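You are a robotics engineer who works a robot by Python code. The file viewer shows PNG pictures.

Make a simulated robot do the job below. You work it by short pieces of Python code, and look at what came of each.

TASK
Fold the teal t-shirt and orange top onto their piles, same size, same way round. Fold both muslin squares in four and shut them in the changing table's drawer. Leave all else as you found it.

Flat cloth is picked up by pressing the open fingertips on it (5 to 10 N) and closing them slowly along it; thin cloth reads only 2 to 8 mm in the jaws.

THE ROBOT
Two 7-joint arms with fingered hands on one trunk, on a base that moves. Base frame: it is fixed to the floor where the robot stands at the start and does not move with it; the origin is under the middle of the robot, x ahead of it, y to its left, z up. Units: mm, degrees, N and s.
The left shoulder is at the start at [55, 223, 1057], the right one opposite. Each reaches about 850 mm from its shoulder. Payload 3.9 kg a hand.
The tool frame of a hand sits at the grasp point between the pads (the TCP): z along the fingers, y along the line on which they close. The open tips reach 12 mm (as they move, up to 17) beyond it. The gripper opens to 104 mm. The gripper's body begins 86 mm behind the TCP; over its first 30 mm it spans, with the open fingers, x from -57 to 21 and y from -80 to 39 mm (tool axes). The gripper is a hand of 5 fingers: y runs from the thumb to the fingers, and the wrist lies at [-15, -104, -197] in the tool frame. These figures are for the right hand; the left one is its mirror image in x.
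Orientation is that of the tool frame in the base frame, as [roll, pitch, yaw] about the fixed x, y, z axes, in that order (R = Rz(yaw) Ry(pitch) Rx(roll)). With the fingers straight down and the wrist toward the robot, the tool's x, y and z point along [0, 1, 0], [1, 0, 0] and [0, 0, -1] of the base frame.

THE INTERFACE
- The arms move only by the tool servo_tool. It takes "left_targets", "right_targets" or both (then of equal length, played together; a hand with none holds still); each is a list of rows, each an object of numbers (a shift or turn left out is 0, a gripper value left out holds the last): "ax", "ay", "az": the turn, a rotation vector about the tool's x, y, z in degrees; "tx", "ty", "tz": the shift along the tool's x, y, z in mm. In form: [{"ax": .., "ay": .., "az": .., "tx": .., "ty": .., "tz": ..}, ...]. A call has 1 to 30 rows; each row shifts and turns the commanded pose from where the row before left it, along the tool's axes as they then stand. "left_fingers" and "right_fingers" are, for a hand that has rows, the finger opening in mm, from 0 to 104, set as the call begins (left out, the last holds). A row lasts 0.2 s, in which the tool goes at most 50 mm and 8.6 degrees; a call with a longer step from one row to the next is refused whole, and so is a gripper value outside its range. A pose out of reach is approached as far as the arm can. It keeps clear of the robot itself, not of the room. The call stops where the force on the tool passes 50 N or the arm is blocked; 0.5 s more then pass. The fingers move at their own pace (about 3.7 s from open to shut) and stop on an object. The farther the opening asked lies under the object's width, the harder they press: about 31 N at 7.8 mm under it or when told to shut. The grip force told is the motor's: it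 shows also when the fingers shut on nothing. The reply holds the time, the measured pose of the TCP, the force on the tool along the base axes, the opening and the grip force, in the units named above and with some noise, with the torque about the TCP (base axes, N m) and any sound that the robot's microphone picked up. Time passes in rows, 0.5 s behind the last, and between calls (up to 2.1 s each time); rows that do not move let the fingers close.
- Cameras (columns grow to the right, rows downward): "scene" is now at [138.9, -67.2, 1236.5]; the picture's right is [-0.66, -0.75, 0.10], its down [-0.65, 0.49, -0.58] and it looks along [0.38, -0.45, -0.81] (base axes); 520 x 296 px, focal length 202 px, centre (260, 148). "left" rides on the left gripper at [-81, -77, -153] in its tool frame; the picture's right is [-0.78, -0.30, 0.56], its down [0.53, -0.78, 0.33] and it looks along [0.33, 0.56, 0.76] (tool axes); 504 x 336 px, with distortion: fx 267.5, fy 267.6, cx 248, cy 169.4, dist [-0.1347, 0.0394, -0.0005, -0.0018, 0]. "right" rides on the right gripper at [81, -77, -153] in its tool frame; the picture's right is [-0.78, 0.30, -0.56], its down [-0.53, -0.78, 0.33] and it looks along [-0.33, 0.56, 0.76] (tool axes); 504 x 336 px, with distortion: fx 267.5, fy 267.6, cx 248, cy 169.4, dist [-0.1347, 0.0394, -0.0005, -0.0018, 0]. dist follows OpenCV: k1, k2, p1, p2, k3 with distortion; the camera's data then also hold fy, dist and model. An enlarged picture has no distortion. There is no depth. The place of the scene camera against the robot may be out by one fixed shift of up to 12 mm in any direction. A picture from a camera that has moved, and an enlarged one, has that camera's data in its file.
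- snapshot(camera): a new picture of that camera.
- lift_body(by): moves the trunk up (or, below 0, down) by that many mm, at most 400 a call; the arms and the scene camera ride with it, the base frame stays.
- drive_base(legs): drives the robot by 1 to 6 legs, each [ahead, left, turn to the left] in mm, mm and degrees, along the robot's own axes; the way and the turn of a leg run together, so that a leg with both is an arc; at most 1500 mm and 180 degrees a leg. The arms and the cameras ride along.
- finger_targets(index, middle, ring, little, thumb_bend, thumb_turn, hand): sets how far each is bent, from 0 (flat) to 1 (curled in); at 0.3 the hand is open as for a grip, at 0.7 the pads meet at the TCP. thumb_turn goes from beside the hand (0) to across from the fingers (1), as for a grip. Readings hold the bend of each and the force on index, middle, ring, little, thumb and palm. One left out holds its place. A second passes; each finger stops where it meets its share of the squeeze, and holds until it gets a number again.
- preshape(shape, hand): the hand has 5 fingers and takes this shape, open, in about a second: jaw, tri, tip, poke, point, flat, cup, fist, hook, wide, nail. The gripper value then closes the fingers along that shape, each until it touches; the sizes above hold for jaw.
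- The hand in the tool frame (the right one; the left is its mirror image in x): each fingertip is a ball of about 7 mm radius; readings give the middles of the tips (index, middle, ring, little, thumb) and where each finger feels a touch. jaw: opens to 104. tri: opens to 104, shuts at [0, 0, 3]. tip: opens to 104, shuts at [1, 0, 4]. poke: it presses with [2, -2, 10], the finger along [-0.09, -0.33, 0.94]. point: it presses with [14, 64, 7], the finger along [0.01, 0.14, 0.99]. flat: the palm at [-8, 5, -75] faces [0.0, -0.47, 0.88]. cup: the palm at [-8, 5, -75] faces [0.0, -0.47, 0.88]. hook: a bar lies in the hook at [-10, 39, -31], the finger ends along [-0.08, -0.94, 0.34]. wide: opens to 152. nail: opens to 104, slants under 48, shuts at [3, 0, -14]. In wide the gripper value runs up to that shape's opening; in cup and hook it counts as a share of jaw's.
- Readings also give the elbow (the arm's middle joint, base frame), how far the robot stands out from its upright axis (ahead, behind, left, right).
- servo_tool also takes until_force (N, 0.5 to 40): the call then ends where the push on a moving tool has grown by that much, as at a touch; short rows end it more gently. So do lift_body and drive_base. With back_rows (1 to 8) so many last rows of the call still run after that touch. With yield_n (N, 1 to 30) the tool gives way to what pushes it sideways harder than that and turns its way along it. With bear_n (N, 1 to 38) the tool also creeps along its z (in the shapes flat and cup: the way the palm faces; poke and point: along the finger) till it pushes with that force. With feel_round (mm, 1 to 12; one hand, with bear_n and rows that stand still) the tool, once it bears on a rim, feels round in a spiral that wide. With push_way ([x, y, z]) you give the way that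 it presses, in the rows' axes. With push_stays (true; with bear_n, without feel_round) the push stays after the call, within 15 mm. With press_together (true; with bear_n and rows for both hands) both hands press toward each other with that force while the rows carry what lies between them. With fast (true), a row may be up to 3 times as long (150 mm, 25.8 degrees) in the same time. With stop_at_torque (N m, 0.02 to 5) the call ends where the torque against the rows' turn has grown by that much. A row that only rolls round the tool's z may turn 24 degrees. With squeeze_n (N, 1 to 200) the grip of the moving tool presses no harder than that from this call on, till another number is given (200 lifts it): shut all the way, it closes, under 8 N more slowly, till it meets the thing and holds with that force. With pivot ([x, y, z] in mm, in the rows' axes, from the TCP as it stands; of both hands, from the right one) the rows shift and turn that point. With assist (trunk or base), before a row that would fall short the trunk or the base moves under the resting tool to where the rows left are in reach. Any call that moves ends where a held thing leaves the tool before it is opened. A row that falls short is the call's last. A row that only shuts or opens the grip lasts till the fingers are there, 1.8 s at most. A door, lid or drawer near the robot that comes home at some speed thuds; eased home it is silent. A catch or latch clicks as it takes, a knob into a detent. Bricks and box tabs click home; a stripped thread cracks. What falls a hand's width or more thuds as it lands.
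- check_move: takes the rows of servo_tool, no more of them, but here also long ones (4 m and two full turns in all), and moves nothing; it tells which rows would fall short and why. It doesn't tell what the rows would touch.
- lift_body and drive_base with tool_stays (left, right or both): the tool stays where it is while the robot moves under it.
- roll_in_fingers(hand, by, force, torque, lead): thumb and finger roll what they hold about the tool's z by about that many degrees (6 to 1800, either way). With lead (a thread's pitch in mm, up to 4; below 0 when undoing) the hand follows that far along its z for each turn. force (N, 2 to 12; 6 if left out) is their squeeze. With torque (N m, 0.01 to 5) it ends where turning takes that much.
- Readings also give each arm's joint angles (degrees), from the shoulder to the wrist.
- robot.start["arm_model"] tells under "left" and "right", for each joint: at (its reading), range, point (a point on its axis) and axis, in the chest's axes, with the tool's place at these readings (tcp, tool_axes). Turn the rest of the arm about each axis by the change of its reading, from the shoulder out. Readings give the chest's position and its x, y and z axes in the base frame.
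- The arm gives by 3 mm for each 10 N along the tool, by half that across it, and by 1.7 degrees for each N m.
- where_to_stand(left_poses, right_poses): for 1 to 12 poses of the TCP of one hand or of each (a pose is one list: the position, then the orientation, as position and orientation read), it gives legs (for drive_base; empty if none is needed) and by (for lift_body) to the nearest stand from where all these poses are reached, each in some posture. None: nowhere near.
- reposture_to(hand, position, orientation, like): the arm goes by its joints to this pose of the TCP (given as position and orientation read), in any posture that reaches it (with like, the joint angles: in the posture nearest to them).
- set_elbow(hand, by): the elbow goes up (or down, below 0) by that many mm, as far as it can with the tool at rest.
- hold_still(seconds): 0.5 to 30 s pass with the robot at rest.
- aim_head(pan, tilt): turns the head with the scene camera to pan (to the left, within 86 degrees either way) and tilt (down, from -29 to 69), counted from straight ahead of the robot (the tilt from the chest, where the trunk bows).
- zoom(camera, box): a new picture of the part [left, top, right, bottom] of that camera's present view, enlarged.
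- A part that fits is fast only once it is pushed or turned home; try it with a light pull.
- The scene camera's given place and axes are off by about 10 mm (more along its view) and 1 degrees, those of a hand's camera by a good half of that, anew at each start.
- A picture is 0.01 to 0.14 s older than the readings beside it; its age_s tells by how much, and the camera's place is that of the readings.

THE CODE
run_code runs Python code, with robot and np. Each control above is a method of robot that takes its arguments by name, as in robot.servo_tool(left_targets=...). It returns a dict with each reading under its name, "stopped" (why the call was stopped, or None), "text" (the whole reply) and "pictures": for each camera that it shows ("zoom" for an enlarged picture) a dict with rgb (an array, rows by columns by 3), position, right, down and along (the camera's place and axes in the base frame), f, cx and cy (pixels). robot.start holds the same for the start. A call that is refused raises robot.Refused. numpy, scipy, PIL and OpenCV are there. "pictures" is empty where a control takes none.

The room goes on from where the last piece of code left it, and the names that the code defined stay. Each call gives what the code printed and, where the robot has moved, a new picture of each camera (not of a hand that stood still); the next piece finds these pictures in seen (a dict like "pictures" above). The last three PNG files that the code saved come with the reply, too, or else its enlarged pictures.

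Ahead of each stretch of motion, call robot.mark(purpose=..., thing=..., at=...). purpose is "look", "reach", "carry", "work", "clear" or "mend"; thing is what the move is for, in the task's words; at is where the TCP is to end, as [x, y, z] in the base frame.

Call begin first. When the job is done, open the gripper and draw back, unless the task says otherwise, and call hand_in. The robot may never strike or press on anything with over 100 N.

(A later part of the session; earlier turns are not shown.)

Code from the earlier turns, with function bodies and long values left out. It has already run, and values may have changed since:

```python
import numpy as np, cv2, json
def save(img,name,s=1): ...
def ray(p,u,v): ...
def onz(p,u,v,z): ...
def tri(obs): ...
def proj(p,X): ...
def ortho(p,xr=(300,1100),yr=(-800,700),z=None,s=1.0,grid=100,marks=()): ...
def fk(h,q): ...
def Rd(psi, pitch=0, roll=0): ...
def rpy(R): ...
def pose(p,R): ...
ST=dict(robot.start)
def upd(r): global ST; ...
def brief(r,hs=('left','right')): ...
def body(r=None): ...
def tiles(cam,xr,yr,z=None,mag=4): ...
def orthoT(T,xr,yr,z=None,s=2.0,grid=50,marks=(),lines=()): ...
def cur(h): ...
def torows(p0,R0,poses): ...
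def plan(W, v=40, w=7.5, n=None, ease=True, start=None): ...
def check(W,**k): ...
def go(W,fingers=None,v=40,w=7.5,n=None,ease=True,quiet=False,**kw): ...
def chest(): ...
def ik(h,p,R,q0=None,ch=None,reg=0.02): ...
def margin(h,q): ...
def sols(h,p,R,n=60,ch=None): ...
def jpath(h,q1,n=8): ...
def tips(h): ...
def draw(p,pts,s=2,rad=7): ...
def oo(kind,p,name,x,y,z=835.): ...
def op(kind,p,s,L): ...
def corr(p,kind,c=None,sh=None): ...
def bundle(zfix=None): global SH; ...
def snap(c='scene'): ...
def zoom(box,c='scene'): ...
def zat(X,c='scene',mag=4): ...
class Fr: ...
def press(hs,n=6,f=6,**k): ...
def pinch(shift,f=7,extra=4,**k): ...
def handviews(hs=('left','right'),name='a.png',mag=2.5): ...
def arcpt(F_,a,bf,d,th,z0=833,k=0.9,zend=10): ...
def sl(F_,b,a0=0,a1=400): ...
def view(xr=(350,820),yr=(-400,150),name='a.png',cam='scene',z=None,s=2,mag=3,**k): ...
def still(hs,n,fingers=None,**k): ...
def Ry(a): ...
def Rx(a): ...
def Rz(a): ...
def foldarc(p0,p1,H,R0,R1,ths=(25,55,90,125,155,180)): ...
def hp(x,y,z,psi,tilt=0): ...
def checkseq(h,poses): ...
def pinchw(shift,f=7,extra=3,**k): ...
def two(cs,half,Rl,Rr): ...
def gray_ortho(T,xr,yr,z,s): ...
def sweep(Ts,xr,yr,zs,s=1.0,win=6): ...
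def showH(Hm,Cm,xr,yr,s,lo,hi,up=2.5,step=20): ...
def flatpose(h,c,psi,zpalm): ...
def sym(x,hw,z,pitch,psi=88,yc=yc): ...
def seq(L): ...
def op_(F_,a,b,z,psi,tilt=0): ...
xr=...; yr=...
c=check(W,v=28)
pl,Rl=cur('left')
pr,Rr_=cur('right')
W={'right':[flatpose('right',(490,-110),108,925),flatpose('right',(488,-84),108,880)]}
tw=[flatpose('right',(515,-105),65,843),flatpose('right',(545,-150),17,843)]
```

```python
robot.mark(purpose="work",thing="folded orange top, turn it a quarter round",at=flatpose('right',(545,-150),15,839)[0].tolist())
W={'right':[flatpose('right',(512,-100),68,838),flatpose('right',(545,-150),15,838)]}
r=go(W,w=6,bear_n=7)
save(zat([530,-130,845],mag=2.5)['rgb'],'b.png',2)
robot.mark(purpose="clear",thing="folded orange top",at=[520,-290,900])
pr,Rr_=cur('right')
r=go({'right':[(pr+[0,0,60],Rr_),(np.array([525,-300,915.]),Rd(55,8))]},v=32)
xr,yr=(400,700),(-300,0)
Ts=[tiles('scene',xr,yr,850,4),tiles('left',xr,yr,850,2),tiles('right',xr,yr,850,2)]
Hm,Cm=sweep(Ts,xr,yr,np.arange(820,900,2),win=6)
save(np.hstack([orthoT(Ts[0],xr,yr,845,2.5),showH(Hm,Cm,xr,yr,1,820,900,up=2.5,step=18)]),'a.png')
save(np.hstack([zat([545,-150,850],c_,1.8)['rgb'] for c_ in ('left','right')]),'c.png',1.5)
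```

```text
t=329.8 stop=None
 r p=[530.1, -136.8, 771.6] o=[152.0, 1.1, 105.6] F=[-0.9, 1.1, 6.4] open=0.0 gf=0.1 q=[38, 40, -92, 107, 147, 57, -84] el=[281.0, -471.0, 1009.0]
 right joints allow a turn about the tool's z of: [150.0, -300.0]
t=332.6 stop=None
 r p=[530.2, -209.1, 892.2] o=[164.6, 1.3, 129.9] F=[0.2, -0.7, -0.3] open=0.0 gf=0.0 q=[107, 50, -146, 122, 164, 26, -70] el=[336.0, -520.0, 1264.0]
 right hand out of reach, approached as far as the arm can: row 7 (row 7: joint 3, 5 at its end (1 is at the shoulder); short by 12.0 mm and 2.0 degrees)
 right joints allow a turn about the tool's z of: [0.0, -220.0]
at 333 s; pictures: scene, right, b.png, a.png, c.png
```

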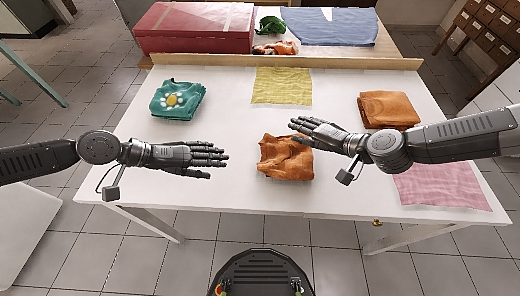

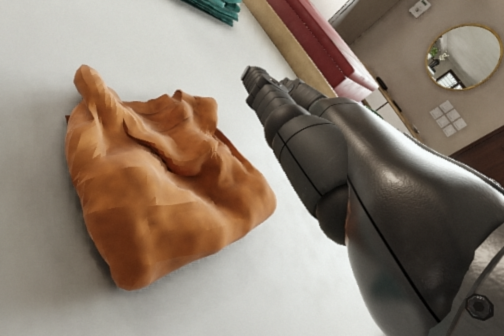

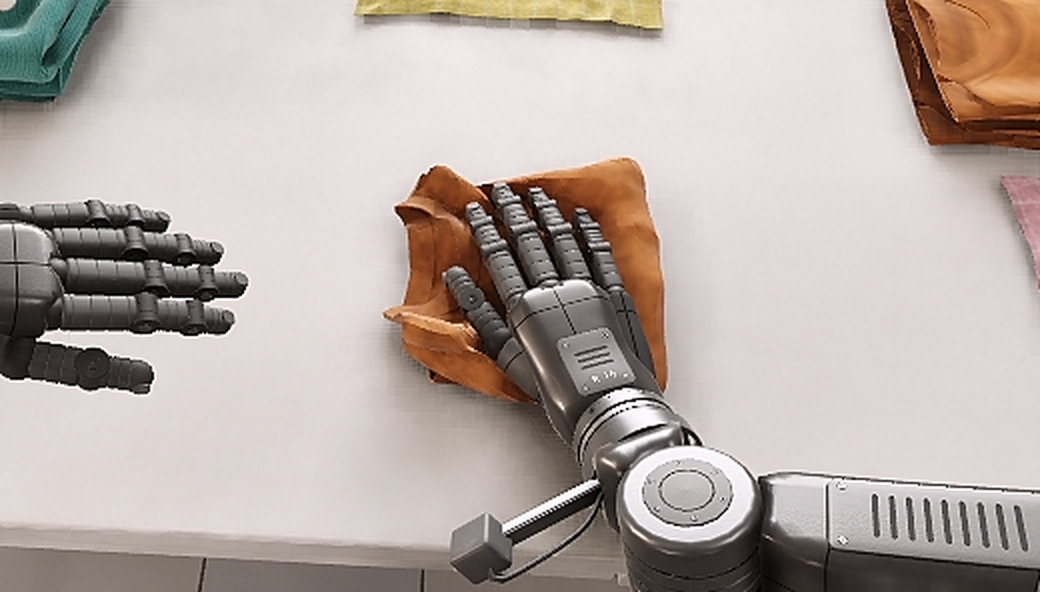

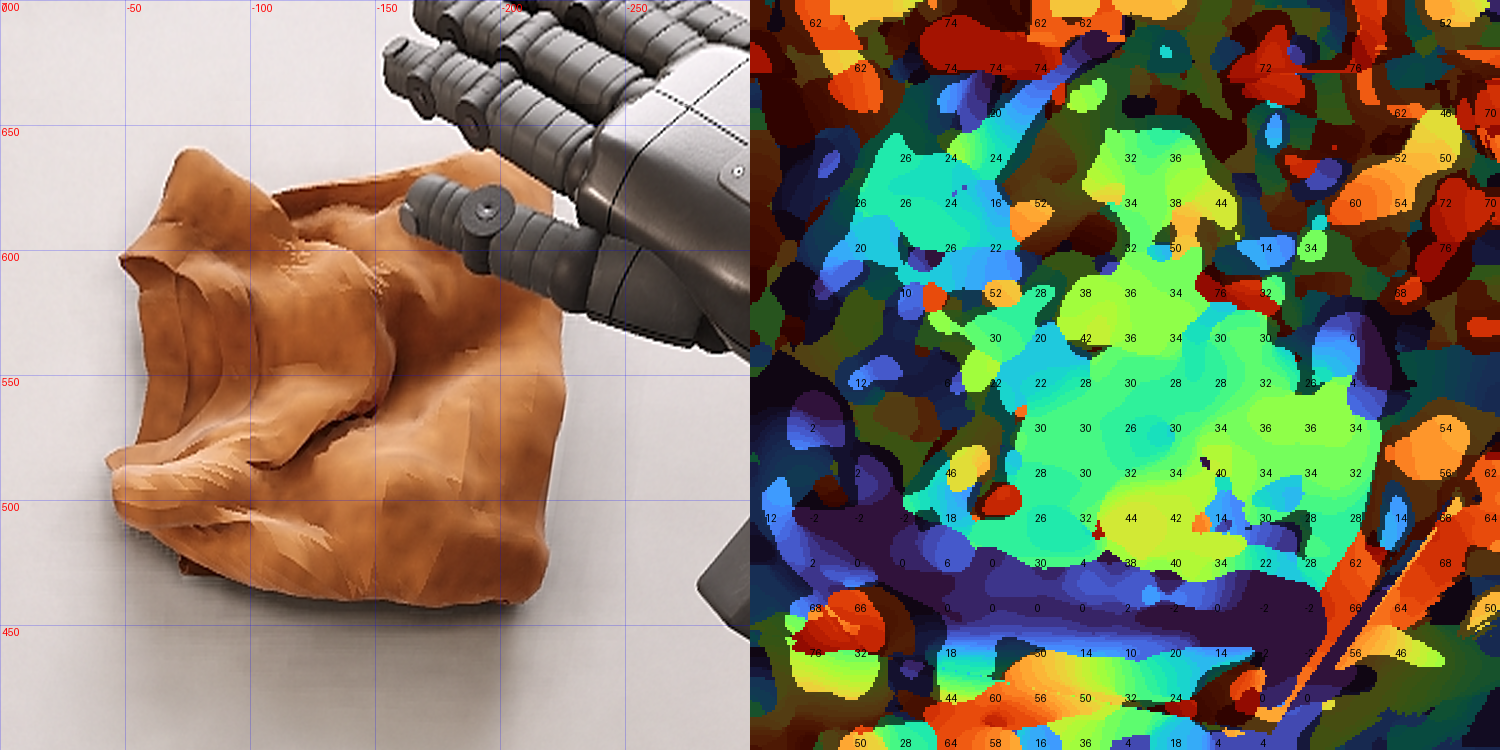

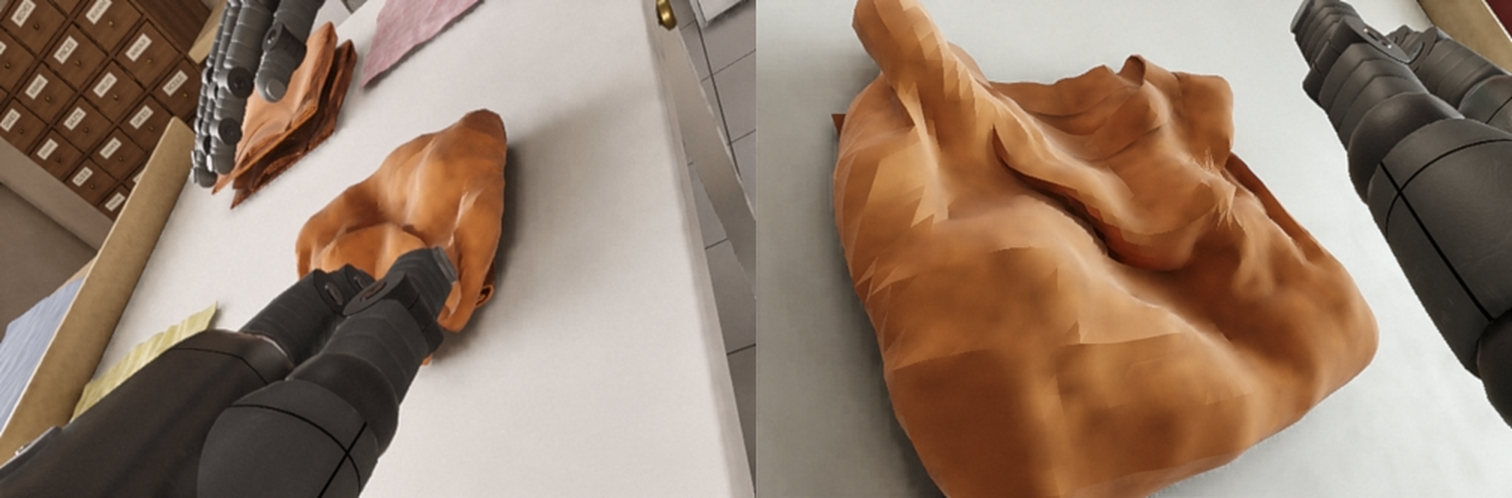

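```python
tgt=hp(478,-225,925,36)
for s in sols('right',*tgt,30): print(s)
q1=ik('right',*tgt,q0=[75,55,-100,125,50,-45,35])[0];print(q1.round());jpath('right',q1)
```

```text
(array([  11.,   -1.,    6.,  131.,   23., -110.,  -28.]), array([ 197., -268.,  901.]), 5)
(array([  13.,  -16.,   15.,  131.,   11., -115.,  -45.]), array([ 210., -188.,  916.]), 0)
(array([  11.,   20.,   -6.,  131., -143.,   99.,  172.]), array([ 194., -384.,  920.]), 0)
(array([  11.,   20.,   -6.,  131., -143.,   99.,  172.]), array([ 194., -384.,  920.]), 0)
(array([  11.,   20.,   -6.,  131., -143.,   99.,  172.]), array([ 194., -384.,  920.]), 0)
(array([ 12.,  28., -11., 131.,  41., -93.,  -1.]), array([ 196., -423.,  938.]), 13)
(array([ 16.,  41., -21., 131.,  46., -83.,   9.]), array([ 207., -483.,  982.]), 13)
(array([ 17.,  43., -23., 131.,  46., -82.,  11.]), array([ 209., -492.,  992.]), 13)
(array([ 36.,  59., -49., 131.,  50., -65.,  26.]), array([ 235., -548., 1082.]), 13)
(array([  44.,   62.,  -59.,  131., -130.,   61., -150.]), array([ 244., -556., 1107.]), 13)
(array([ 46.,  63., -60., 131.,  50., -61.,  30.]), array([ 245., -557., 1111.]), 13)
(array([  72.,   66.,  -91.,  131., -131.,   51., -140.]), array([ 265., -564., 1172.]), 13)
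(array([ 101.,   62., -124.,  131., -135.,   40., -126.]), array([ 290., -554., 1240.]), 13)
(array([ 105.,   60., -128.,  131., -136.,   39., -124.]), array([ 294., -551., 1251.]), 13)
(array([ 119.,   51., -147.,  131., -146.,   31., -106.]), array([ 316., -523., 1307.]), 0)
(array([ -61.,  129.,   33.,  131., -146.,   30., -106.]), array([ 317., -522., 1308.]), 5)
(array([ -53.,  140.,   20.,  131., -164.,   25.,  -80.]), array([ 337., -480., 1356.]), 0)
[ 78.  66. -97. 131.  49. -49.  42.]
[ 529. -207.  894.] [ 0.22  0.15 -0.96] [ 336. -517. 1265.]
[ 499. -155.  916.] [ 0.13  0.35 -0.93] [ 332. -524. 1251.]
[ 464. -124.  932.] [ 0.    0.45 -0.89] [ 326. -530. 1238.]
[ 432. -113.  940.] [-0.11  0.46 -0.88] [ 318. -536. 1226.]
[ 411. -117.  939.] [-0.19  0.4  -0.9 ] [ 310. -542. 1215.]
[ 405. -133.  931.] [-0.21  0.3  -0.93] [ 301. -548. 1205.]
[ 416. -157.  922.] [-0.18  0.19 -0.96] [ 291. -553. 1197.]
[ 441. -188.  918.] [-0.11  0.09 -0.99] [ 281. -559. 1190.]
[ 478. -225.  925.] [ 0. -0. -1.] [ 270. -564. 1184.]
at 333 s; pictures: none, as the robot has not moved
```

```python
robot.mark(purpose="reach",thing="folded orange top, near side",at=[478,-201,838])
r=upd(robot.preshape(shape='jaw',hand='left'));r=upd(robot.preshape(shape='jaw',hand='right'))
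r=upd(robot.reposture_to(hand='right',position=[478,-225,925],orientation=rpy(Rd(36)),like=[70,64,-88,131,49,-52,38]));brief(r)
W={'left':[hp(470,10,925,-52),hp(480,-70,905,-38)],'right':[hp(478,-220,915,35),hp(478,-212,905,33)]}
c=check(W)
if 'every row' in c['text']:
    r=go(W,fingers={'left':38,'right':38},n=13)
    save(np.hstack([view((420,660),(-260,-10),None,c_,z=838,s=2,mag=2 if c_!='scene' else 4) for c_ in ('left','scene','right')]),'a.png')
```

```text
t=337.5 stop=None
 l p=[450.1, 130.0, 889.5] o=[169.8, 0.0, 15.0] F=[-0.3, -0.7, 0.2] open=95.5 gf=0.0 q=[78, 71, -106, 119, 109, -28, -50] el=[243.0, 473.0, 1187.0]
 r p=[478.3, -225.2, 924.8] o=[179.8, 0.1, 126.0] F=[-0.1, -0.8, -0.1] open=97.6 gf=0.1 q=[69, 66, -87, 131, 49, -52, 39] el=[265.0, -566.0, 1163.0]
7 rows: every row is in reach
left fingertips at the last pose, as now bent (base frame): [[524.0, -111.0, 902.0], [534.0, -98.0, 901.0], [544.0, -85.0, 905.0], [552.0, -71.0, 925.0], [434.0, -34.0, 904.0]]
right fingertips at the last pose, as now bent (base frame): [[524.0, -174.0, 902.0], [533.0, -189.0, 901.0], [542.0, -203.0, 905.0], [547.0, -217.0, 923.0], [427.0, -244.0, 904.0]]
t=341.3 stop=None
 l p=[481.3, -69.4, 904.9] o=[179.9, -0.2, 52.3] F=[-0.2, -0.1, 0.4] open=39.2 gf=0.0 q=[76, 28, -97, 121, 37, -66, 65] el=[409.0, 308.0, 1139.0]
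 r p=[477.5, -212.5, 904.7] o=[-179.8, -0.3, 122.9] F=[0.2, -0.6, -0.1] open=38.1 gf=0.1 q=[66, 62, -87, 131, 42, -55, 47] el=[277.0, -556.0, 1147.0]
 left joints allow a turn about the tool's z of: [220.0, -110.0]
 right joints allow a turn about the tool's z of: [120.0, -220.0]
at 341 s; pictures: scene, right, left, a.png
```

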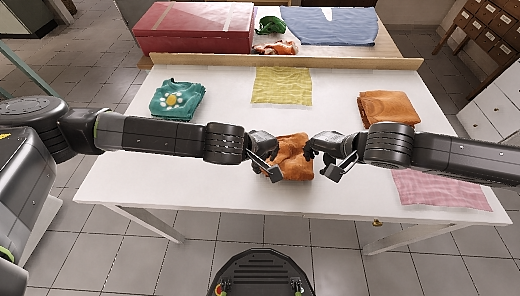

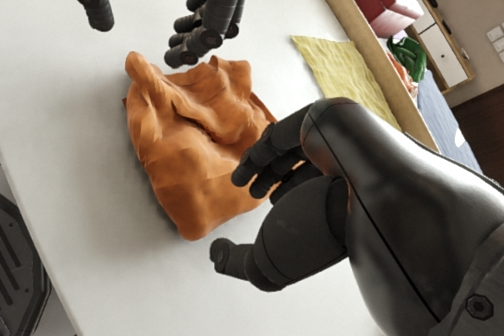

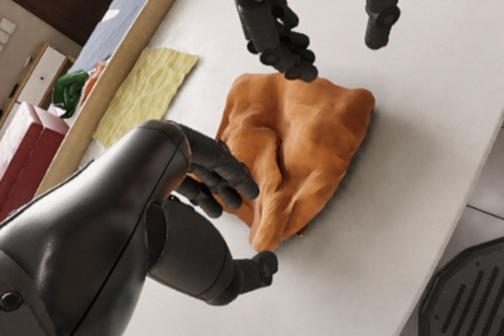

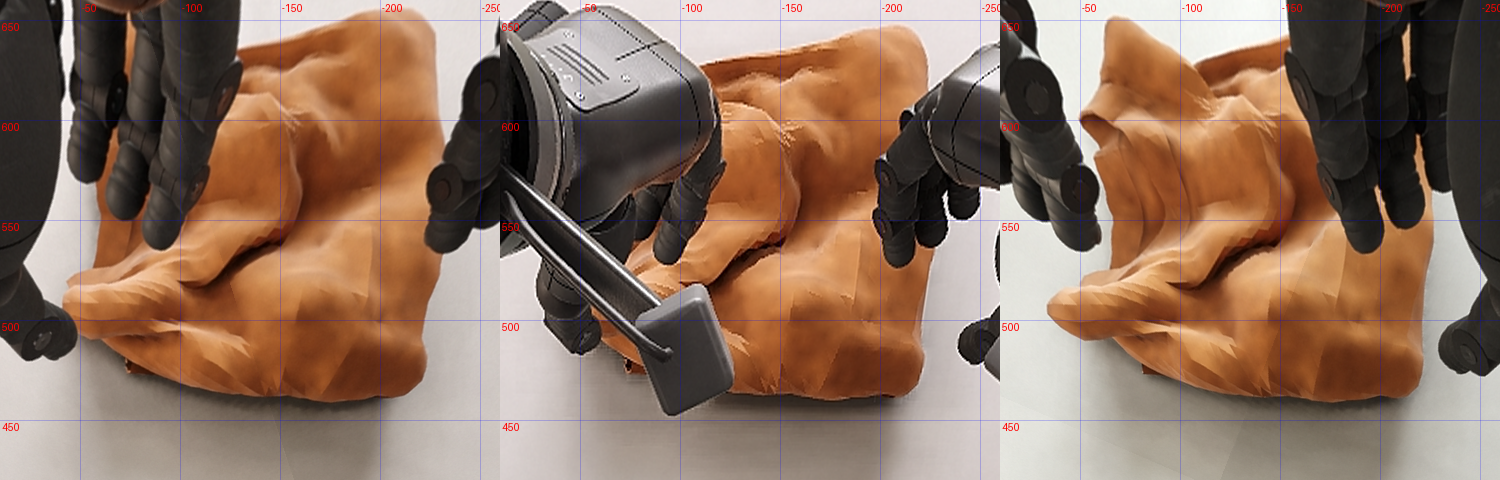

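```python
import inspect
print(body())
print(cur('left')[0], rpy(cur('left')[1]), cur('right')[0], rpy(cur('right')[1]))
view((400,720),(-300,20),name='a.png',z=850)
handviews(['left','right'],'b.png',1.5)
p=snap('scene'); save(p['rgb'],'c.png',2)
```

```text
{'trunk travel left (down, up)': [-333.0, 58.0], 'robot x, y, heading': [105.1, -57.0, -0.0], 'stands out': [440.0, 350.0, 420.0, 570.0], 'chest position': [83.0, -54.1, 1219.4], 'chest axes': [[0.9999, -0.0018, -0.0143], [0.0018, 1.0, 0.0009], [0.0143, -0.0009, 0.9999]], 'head pan, tilt': [0.1, 53.9]}
None
[481.3 -69.4 904.9] [179.9, -0.2, 52.3] [ 477.5 -212.5  904.7] [-179.8, -0.3, 122.9]
at 341 s; pictures: a.png, b.png, c.png
```

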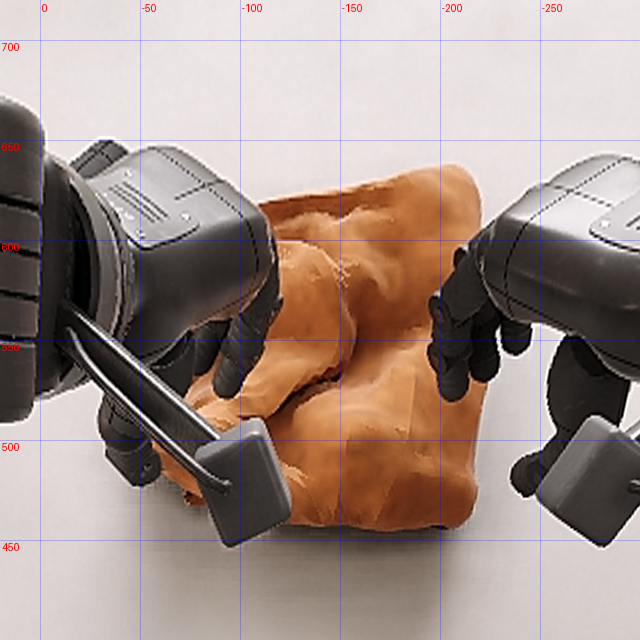

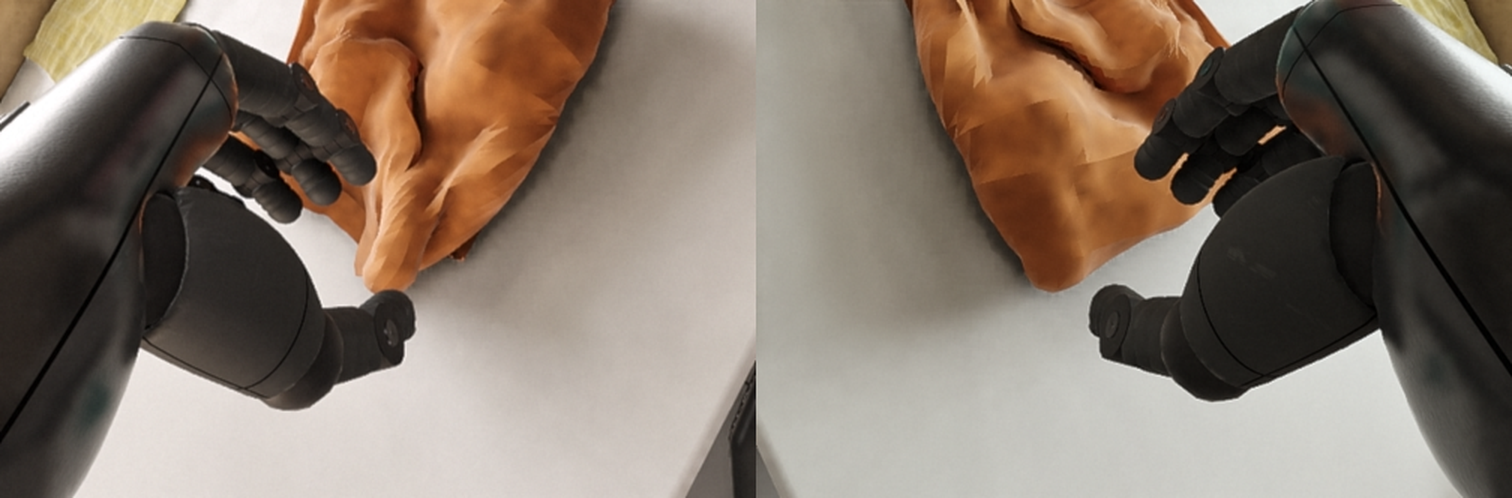

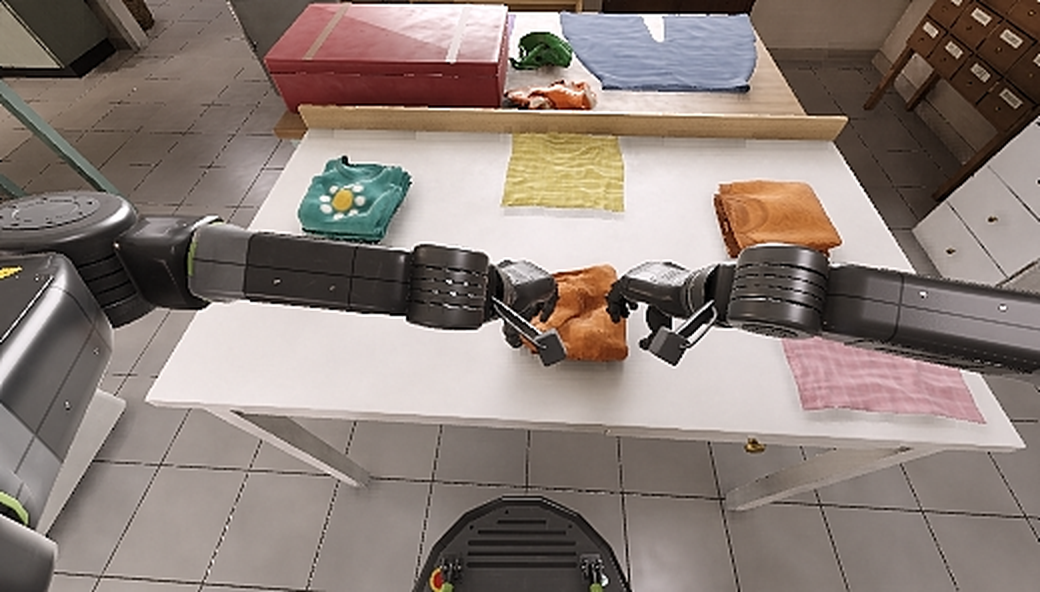

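```python
robot.mark(purpose='reach',thing='orange top',at=[481,-147,835])
W={'left':[hp(483,-91,880,-34),hp(483,-92,850,-33)],'right':[hp(479,-203,880,33),hp(479,-202,850,33)]}
r=check(W,v=25); print(r['text'][:200])
r=go(W,v=25)
r=press(['left','right'],n=6,f=8)
brief(ST if False else r)
handviews(['left','right'],'b.png',1.5)
```

```text
4 rows: every row is in reach
left fingertips at the last pose, as now bent (base frame): [[501.0, -112.0, 846.0], [511.0, -98.0, 846.0], [519.0, -84.0, 849.0], [530.0, -72.0, 862.0], [460.0, -78.0, 847.0]]
right fingertips at the last pose, as now bent (base frame): [[498.0, -182.0, 846.0], [507.0, -196.0, 846.0], [516.0, -209.0, 850.0], [527.0, -222.0, 863.0], [457.0, -216.0, 847.0]]
every row is in reach
left fingertips at the last pose, as now bent (base frame): [[501.0, -112.0, 846.0], [511.0, -98.0, 846.0], [519.0, -84.0, 849.0], [530.0, -72.0, 862.0], [460.0, -78.0, 847.0]]
r
t=342.5 stop=None
 l p=[482.5, -92.4, 849.7] o=[-179.5, 0.1, 56.6] F=[-0.3, -0.2, 0.2] open=39.2 gf=0.1 q=[69, 22, -100, 113, 29, -66, 71] el=[410.0, 276.0, 1101.0]
 r p=[479.5, -202.3, 850.2] o=[179.7, 0.0, 123.4] F=[0.3, -0.7, 1.5] open=38.2 gf=0.1 q=[58, 58, -89, 125, 32, -51, 49] el=[283.0, -543.0, 1116.0]
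 left joints allow a turn about the tool's z of: [40.0, -120.0]
 right joints allow a turn about the tool's z of: [120.0, -220.0]
t=344.4 stop=None
 l p=[482.2, -92.7, 839.0] o=[-180.0, 0.0, 56.6] F=[-0.3, -0.4, 5.4] open=38.9 gf=0.1 q=[68, 22, -101, 112, 27, -65, 71] el=[406.0, 276.1, 1093.0]
 r p=[479.2, -201.5, 844.3] o=[179.7, 0.1, 123.0] F=[0.7, -0.4, 5.5] open=38.4 gf=0.0 q=[57, 57, -89, 125, 31, -51, 50] el=[283.0, -542.0, 1112.0]
 left_mean force: [-0.24, -0.53, 3.03]
 right_mean force: [0.51, -0.46, 3.56]
 left joints allow a turn about the tool's z of: [40.0, -120.0]
 right joints allow a turn about the tool's z of: [120.0, -220.0]
   left [0.0, 0.0, 0.0, 0.0, 0.0, 0.0] [[-5.8, 26.7, 4.3], [11.4, 25.3, 3.9], [27.4, 26.2, 1.2], [42.9, 29.0, -12.4], [0.5, -27.3, 2.7]]
   right [0.1, 0.0, 0.1, 0.1, 0.0, 0.0] [[5.6, 26.0, 3.9], [-10.2, 26.5, 4.0], [-27.7, 27.1, -0.3], [-43.0, 28.9, -11.5], [1.0, -27.0, 2.7]]
t=344.4 stop=None
 l p=[482.2, -92.7, 839.0] o=[-180.0, 0.0, 56.6] F=[-0.3, -0.4, 5.4] open=38.9 gf=0.1 q=[68, 22, -101, 112, 27, -65, 71] el=[406.0, 276.1, 1093.0]
 r p=[479.2, -201.5, 844.3] o=[179.7, 0.1, 123.0] F=[0.7, -0.4, 5.5] open=38.4 gf=0.0 q=[57, 57, -89, 125, 31, -51, 50] el=[283.0, -542.0, 1112.0]
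 left_mean force: [-0.24, -0.53, 3.03]
 right_mean force: [0.51, -0.46, 3.56]
 left joints allow a turn about the tool's z of: [40.0, -120.0]
 right joints allow a turn about the tool's z of: [120.0, -220.0]
at 345 s; pictures: scene, right, left, b.png
```

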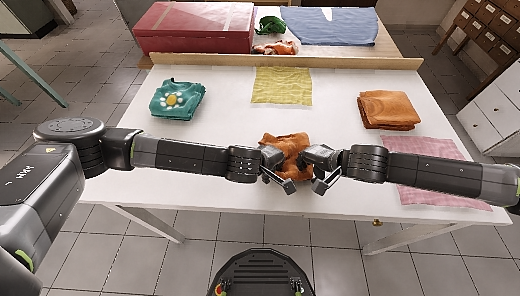

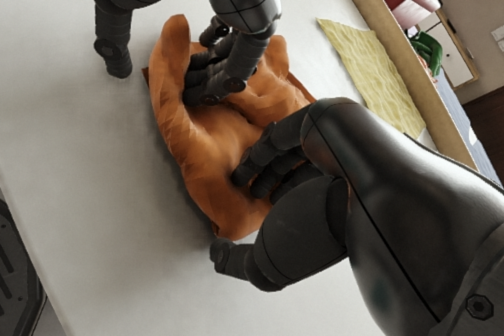

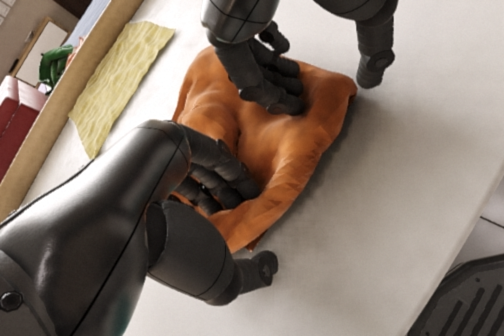

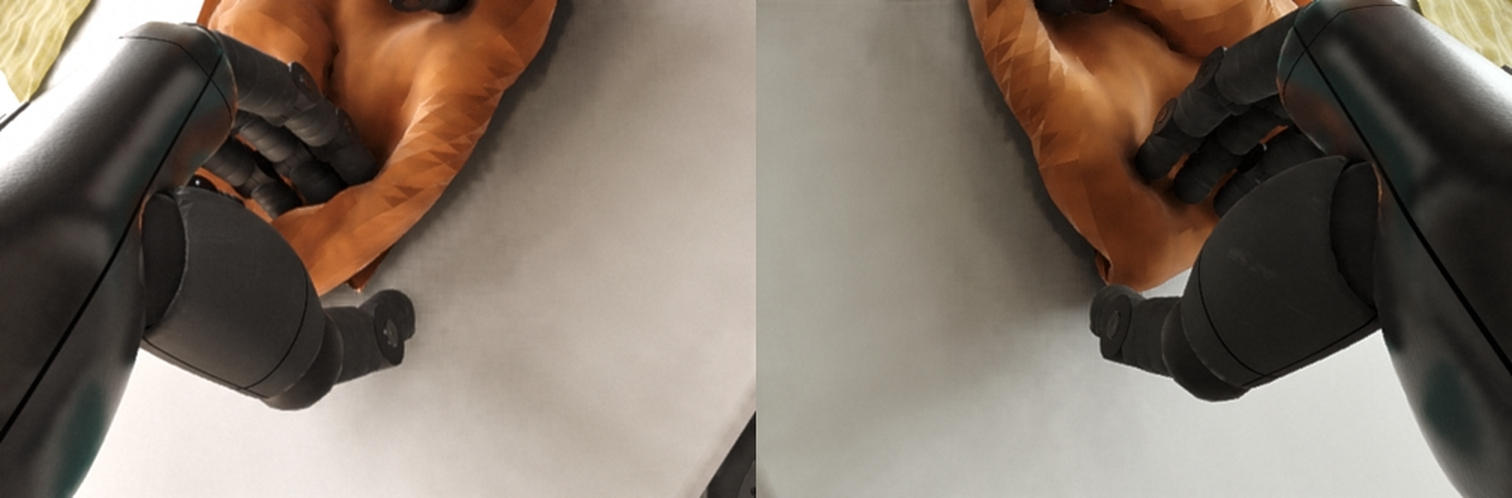

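```python
rowsL=[{'ax':-2.0}]*3+[{}]*3
rowsR=[{'ax':-3.5}]*3+[{}]*3
print(robot.check_move(left_targets=rowsL,right_targets=rowsR)['text'][:600])
r=robot.servo_tool(left_targets=rowsL,right_targets=rowsR,bear_n=9); upd(r); brief(r)
print([k for k in r.keys()])
```

```text
every row is in reach
left fingertips at the last pose, as now bent (base frame): [[501.0, -112.0, 835.0], [510.0, -98.0, 835.0], [519.0, -84.0, 838.0], [529.0, -72.0, 851.0], [460.0, -78.0, 830.0]]
right fingertips at the last pose, as now bent (base frame): [[497.0, -181.0, 842.0], [507.0, -196.0, 843.0], [516.0, -210.0, 848.0], [525.0, -223.0, 860.0], [457.0, -216.0, 835.0]]
t=346.6 stop=None
 l p=[482.0, -93.0, 835.3] o=[173.7, 0.0, 56.9] F=[-1.0, 1.4, 8.4] open=39.4 gf=0.0 q=[64, 24, -101, 114, 16, -64, 75] el=[394.0, 286.0, 1077.0]
 r p=[479.3, -201.2, 839.0] o=[168.9, 0.2, 123.2] F=[-0.6, -1.0, 5.9] open=37.6 gf=0.0 q=[47, 61, -86, 126, 12, -41, 58] el=[250.0, -554.0, 1099.0]
 left_mean force: [-1.02, 0.27, 6.61]
 right_mean force: [0.11, -1.27, 5.43]
 left joints allow a turn about the tool's z of: [60.0, -70.0]
 right joints allow a turn about the tool's z of: [80.0, -40.0]
['stopped', 'text', 'time_s', 'left_position', 'left_orientation', 'left_ft_force', 'left_mean force', 'left_wrist_torque', 'left_opening', 'left_grip_force', 'left_shape', 'left_bend', 'left_finger forces', 'left_fingertips', 'left_joint angles', 'left_elbow', 'right_position', 'right_orientation', 'right_ft_force', 'right_mean force', 'right_wrist_torque', 'right_opening', 'right_grip_force', 'right_shape', 'right_bend', 'right_finger forces', 'right_fingertips', 'right_joint angles', 'right_elbow', "left joints allow a turn about the tool's z of", "right joints allow a turn about the tool's z of", 'trunk travel left (down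, up)', 'robot x, y, heading', 'stands out', 'chest position', 'chest axes', 'head pan, tilt', 'pictures']
at 347 s; pictures: scene, right, left
```

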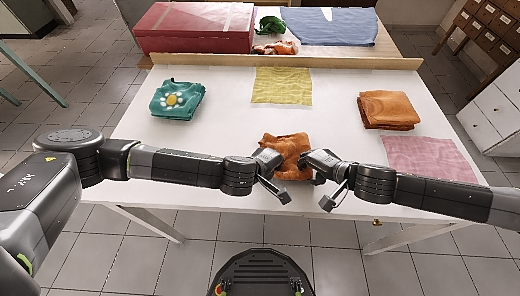

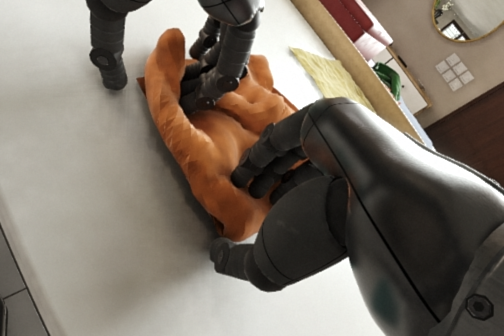

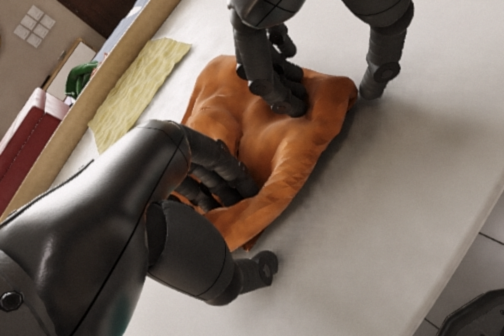

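```python
r=pinchw({'left':[7,0],'right':[7,0]},f=9)
pl,Rl=cur('left'); pr,Rr=cur('right')
robot.mark(purpose='carry',thing='orange top',at=[748,-532,890])
W={'left':[(pl+[5,0,25],Rl),(np.array([505,pl[1],900]),Rd(-33,6))],'right':[(pr+[5,0,25],Rr),(np.array([502,pr[1],902]),Rd(33,8))]}
r=go(W,v=14)
handviews(['left','right'],'b.png',1.5)
z=zat([540,-140,860],'scene',3.5); save(z['rgb'],'a.png',2)
```

```text
t=352.5 stop=None
 l p=[486.6, -94.3, 836.6] o=[173.8, 0.3, 56.7] F=[-2.3, -3.1, 8.6] open=3.0 gf=31.3 q=[64, 24, -101, 113, 17, -63, 74] el=[395.0, 286.0, 1079.0]
 r p=[484.1, -199.5, 839.5] o=[168.7, 0.1, 123.4] F=[-2.5, 0.4, 8.6] open=7.4 gf=30.9 q=[48, 60, -86, 125, 13, -41, 58] el=[253.0, -552.0, 1099.0]
 left_mean force: [-2.49, -3.19, 8.82]
 right_mean force: [-2.57, 0.34, 8.58]
 left joints allow a turn about the tool's z of: [60.0, -70.0]
 right joints allow a turn about the tool's z of: [120.0, -40.0]
   left [0.0, 0.0, 0.0, 0.0, 0.0, 0.0] [[-2.4, 11.6, 2.9], [11.6, 13.8, 3.4], [28.3, 6.7, -0.1], [42.4, 9.2, -12.2], [3.9, 1.9, 1.4]]
   right [0.0, 0.0, 0.0, 0.0, 0.1, 0.1] [[5.4, 19.8, 3.9], [-11.8, 20.5, 4.1], [-27.4, 10.9, -0.1], [-43.5, 14.4, -12.4], [-0.5, 1.4, 2.0]]
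t=354.4 stop=None
 l p=[508.5, -92.5, 894.1] o=[174.4, 0.2, 56.9] F=[-0.2, -2.0, -0.2] open=2.8 gf=30.9 q=[72, 25, -96, 116, 28, -66, 71] el=[410.0, 290.0, 1116.0]
 r p=[505.4, -200.3, 897.0] o=[172.9, 0.1, 123.0] F=[0.0, 0.5, -0.7] open=7.2 gf=31.3 q=[60, 60, -84, 128, 33, -49, 49] el=[276.0, -551.0, 1129.0]
 left joints allow a turn about the tool's z of: [50.0, -110.0]
 right joints allow a turn about the tool's z of: [120.0, -220.0]
at 355 s; pictures: scene, right, left, b.png, a.png
```

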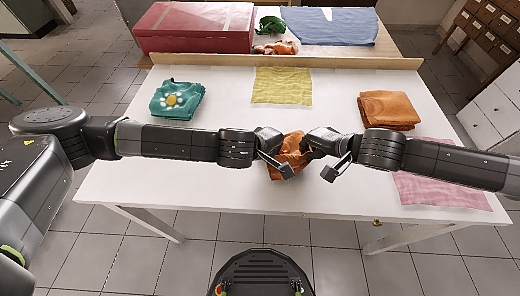

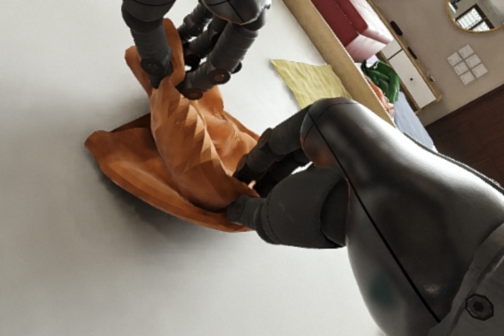

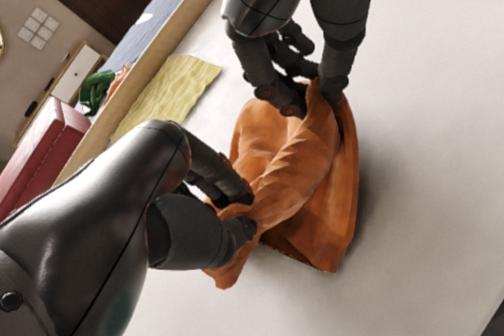

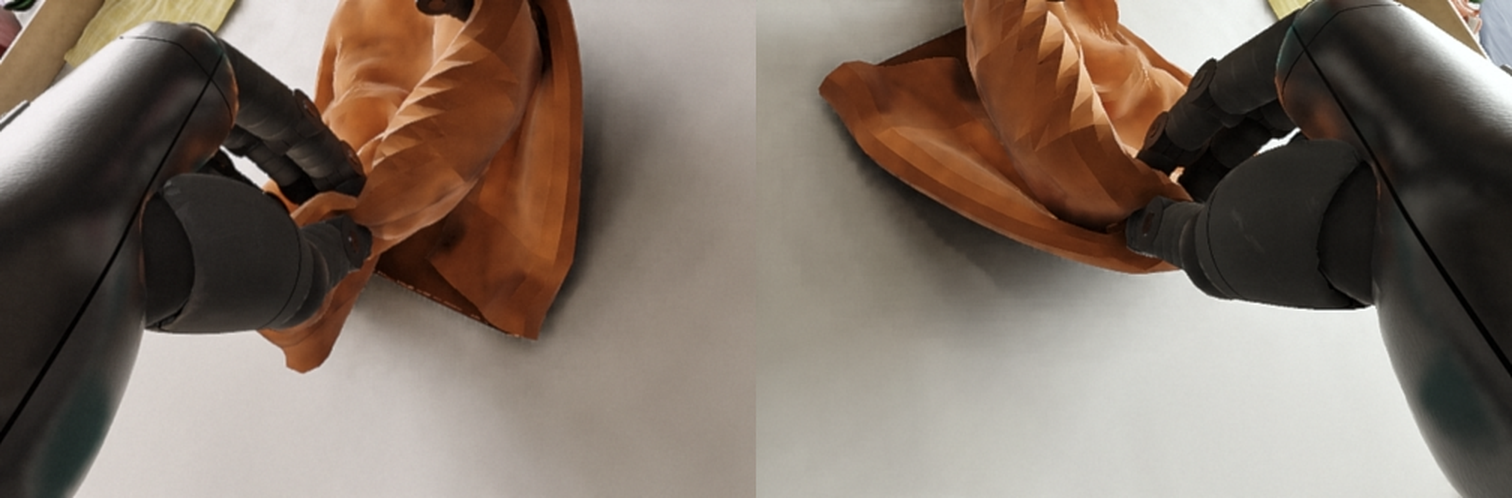

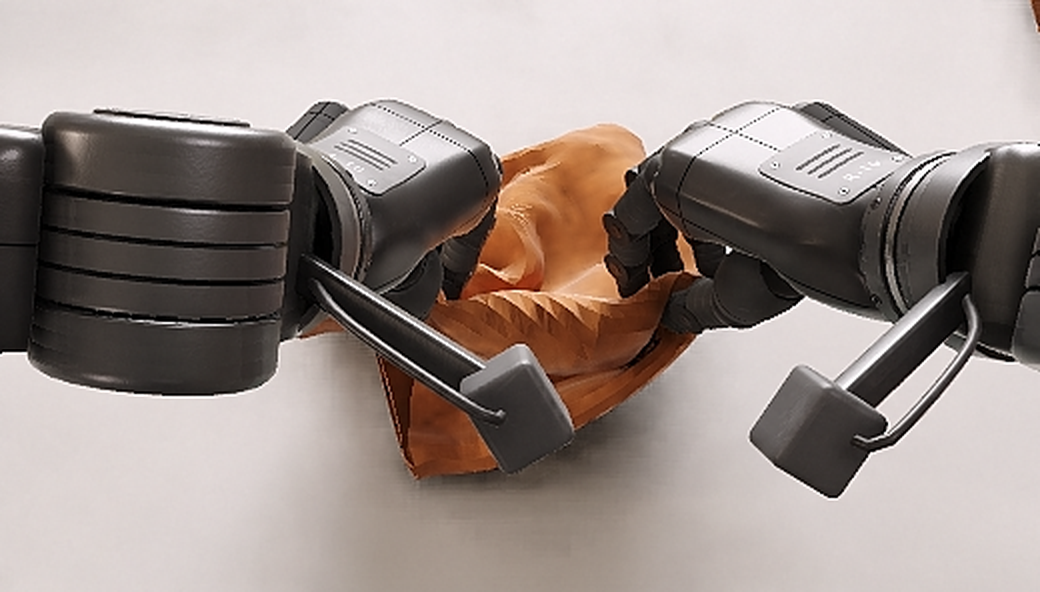

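```python
robot.mark(purpose='mend',thing='orange top',at=[484,-92,848])
W={'left':[(np.array([492,-92,865]),Rd(-33,6)),(np.array([482,-90,848]),Rd(-33,6))],'right':[(np.array([492,-200,865]),Rd(33,10)),(np.array([483,-200,845]),Rd(33,10.5))]}
r=go(W,v=16)
r=still(['left'],4,{'left':30})
Wl={'left':[(np.array([482,-88,875]),Rd(-35,4)),(np.array([520,-95,915]),Rd(-50,0)),(np.array([590,-150,920]),Rd(-70,0)),(np.array([618,-195,905]),Rd(-75,0))]}
r=check(Wl,v=35); print(r['text'][:300])
```

```text
t=356.4 stop=None
 l p=[481.6, -90.6, 848.5] o=[173.9, -0.1, 57.3] F=[0.4, -2.9, 0.7] open=2.8 gf=31.0 q=[65, 25, -100, 116, 18, -66, 75] el=[397.0, 289.0, 1084.0]
 r p=[483.1, -199.6, 846.3] o=[169.3, 0.0, 122.9] F=[0.1, 0.7, 2.3] open=7.2 gf=31.1 q=[48, 61, -84, 126, 14, -43, 57] el=[252.0, -553.0, 1100.0]
 left joints allow a turn about the tool's z of: [60.0, -110.0]
 right joints allow a turn about the tool's z of: [80.0, -40.0]
9 rows: every row is in reach
left fingertips at the last pose, as now bent (base frame): [[617.0, -218.0, 901.0], [634.0, -214.0, 901.0], [651.0, -211.0, 904.0], [666.0, -209.0, 918.0], [612.0, -173.0, 902.0]]
every row is in reach
left fingertips at the last pose, as now bent (base frame): [[617.0, -218.0, 901.0], [634.0, -214.0, 901.0], [651.0, -211.0, 904.0], [666.0, -209.0, 918.0], [612.0, -173.0, 902.0]]
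at 358 s; pictures: scene, right, left
```

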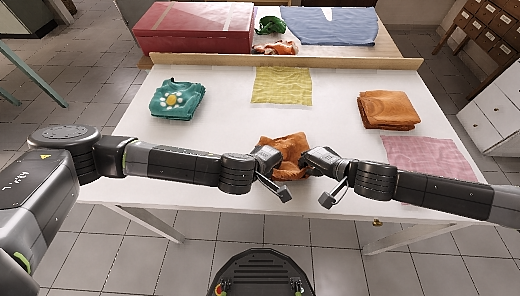

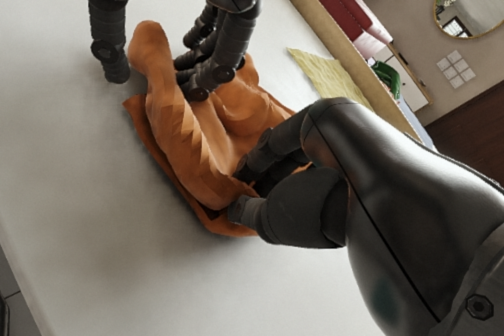

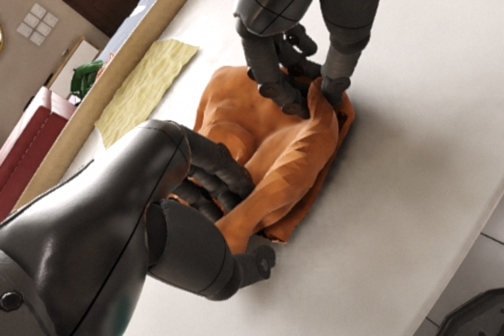

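```python
robot.mark(purpose='reach',thing='orange top',at=[620,-205,836])
r=go(Wl,{'left':38},v=35)
view((400,720),(-300,20),name='a.png',z=845)
handviews(['left','right'],'b.png',1.5)
```

```text
t=360.3 stop=None
 l p=[617.6, -195.9, 904.8] o=[-179.5, 0.1, 14.8] F=[-0.4, -0.4, 0.3] open=37.4 gf=0.0 q=[79, 2, -94, 62, 93, -46, -20] el=[444.0, 161.0, 1153.0]
 left joints allow a turn about the tool's z of: [40.0, -110.0]
at 361 s; pictures: scene, left, a.png, b.png
```

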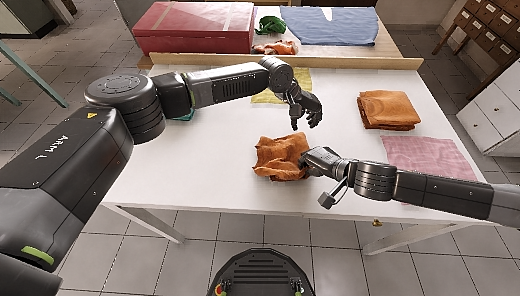

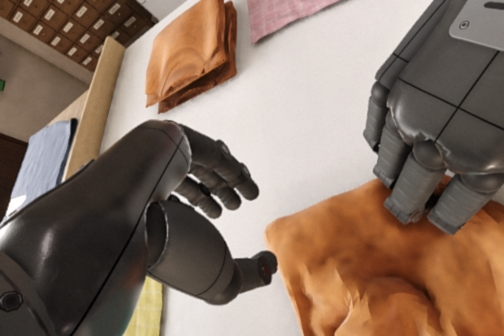

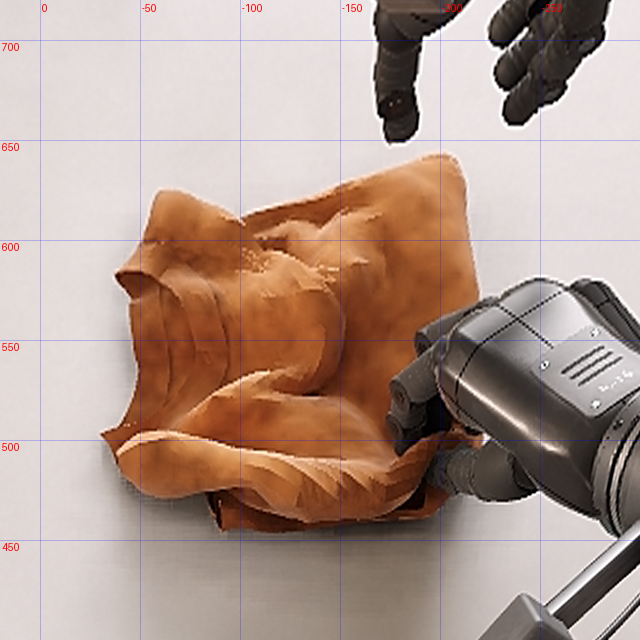

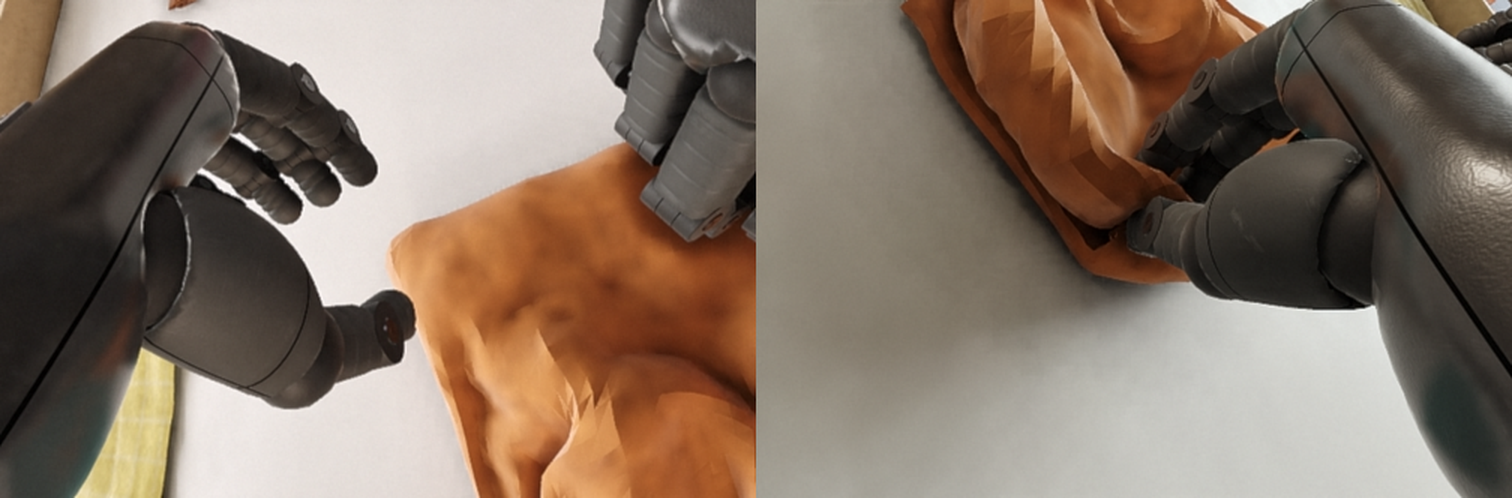

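```python
pL=snap('left'); pS=zat([600,-190,845],'scene',5); save(pS['rgb'],'a.png',2); 
pLz=zat([620,-205,840],'left',2.5); save(pLz['rgb'],'b.png',2)
for z in (830,840,850):
    print(z,[np.round(onz(pL,u,v,z)) for u,v in [(266,233),(300,211),(375,181),(290,300)]])
print(cur('right'))
r=robot.where_to_stand(left_poses=[pose(np.array([815,-607,880]),Rd(-75,0)),pose(np.array([815,-480,1020]),Rd(-75,0))],right_poses=[pose(np.array([681,-598,880]),Rd(33,10)),pose(np.array([681,-470,1020]),Rd(33,10))])
print(r['text'])
```

```text
830 [array([ 648., -207.,  830.]), array([ 609., -219.,  830.]), array([ 538., -227.,  830.]), array([ 631., -143.,  830.])]
840 [array([ 642., -204.,  840.]), array([ 605., -216.,  840.]), array([ 537., -224.,  840.]), array([ 626., -144.,  840.])]
850 [array([ 637., -201.,  850.]), array([ 601., -213.,  850.]), array([ 536., -220.,  850.]), array([ 621., -144.,  850.])]
(array([ 483.1, -200.5,  845.6]), array([[-5.41708210e-01,  8.26222628e-01,  1.54623362e-01],
       [ 8.40566603e-01,  5.32464149e-01,  9.96479569e-02],
       [ 1.38777878e-17,  1.83951351e-01, -9.82935349e-01]]))
legs: [[75.0, -375.0, 0.0], [0.0, 0.0, -30.0]]
by: -200.0
at 363 s; pictures: scene, a.png, b.png
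```

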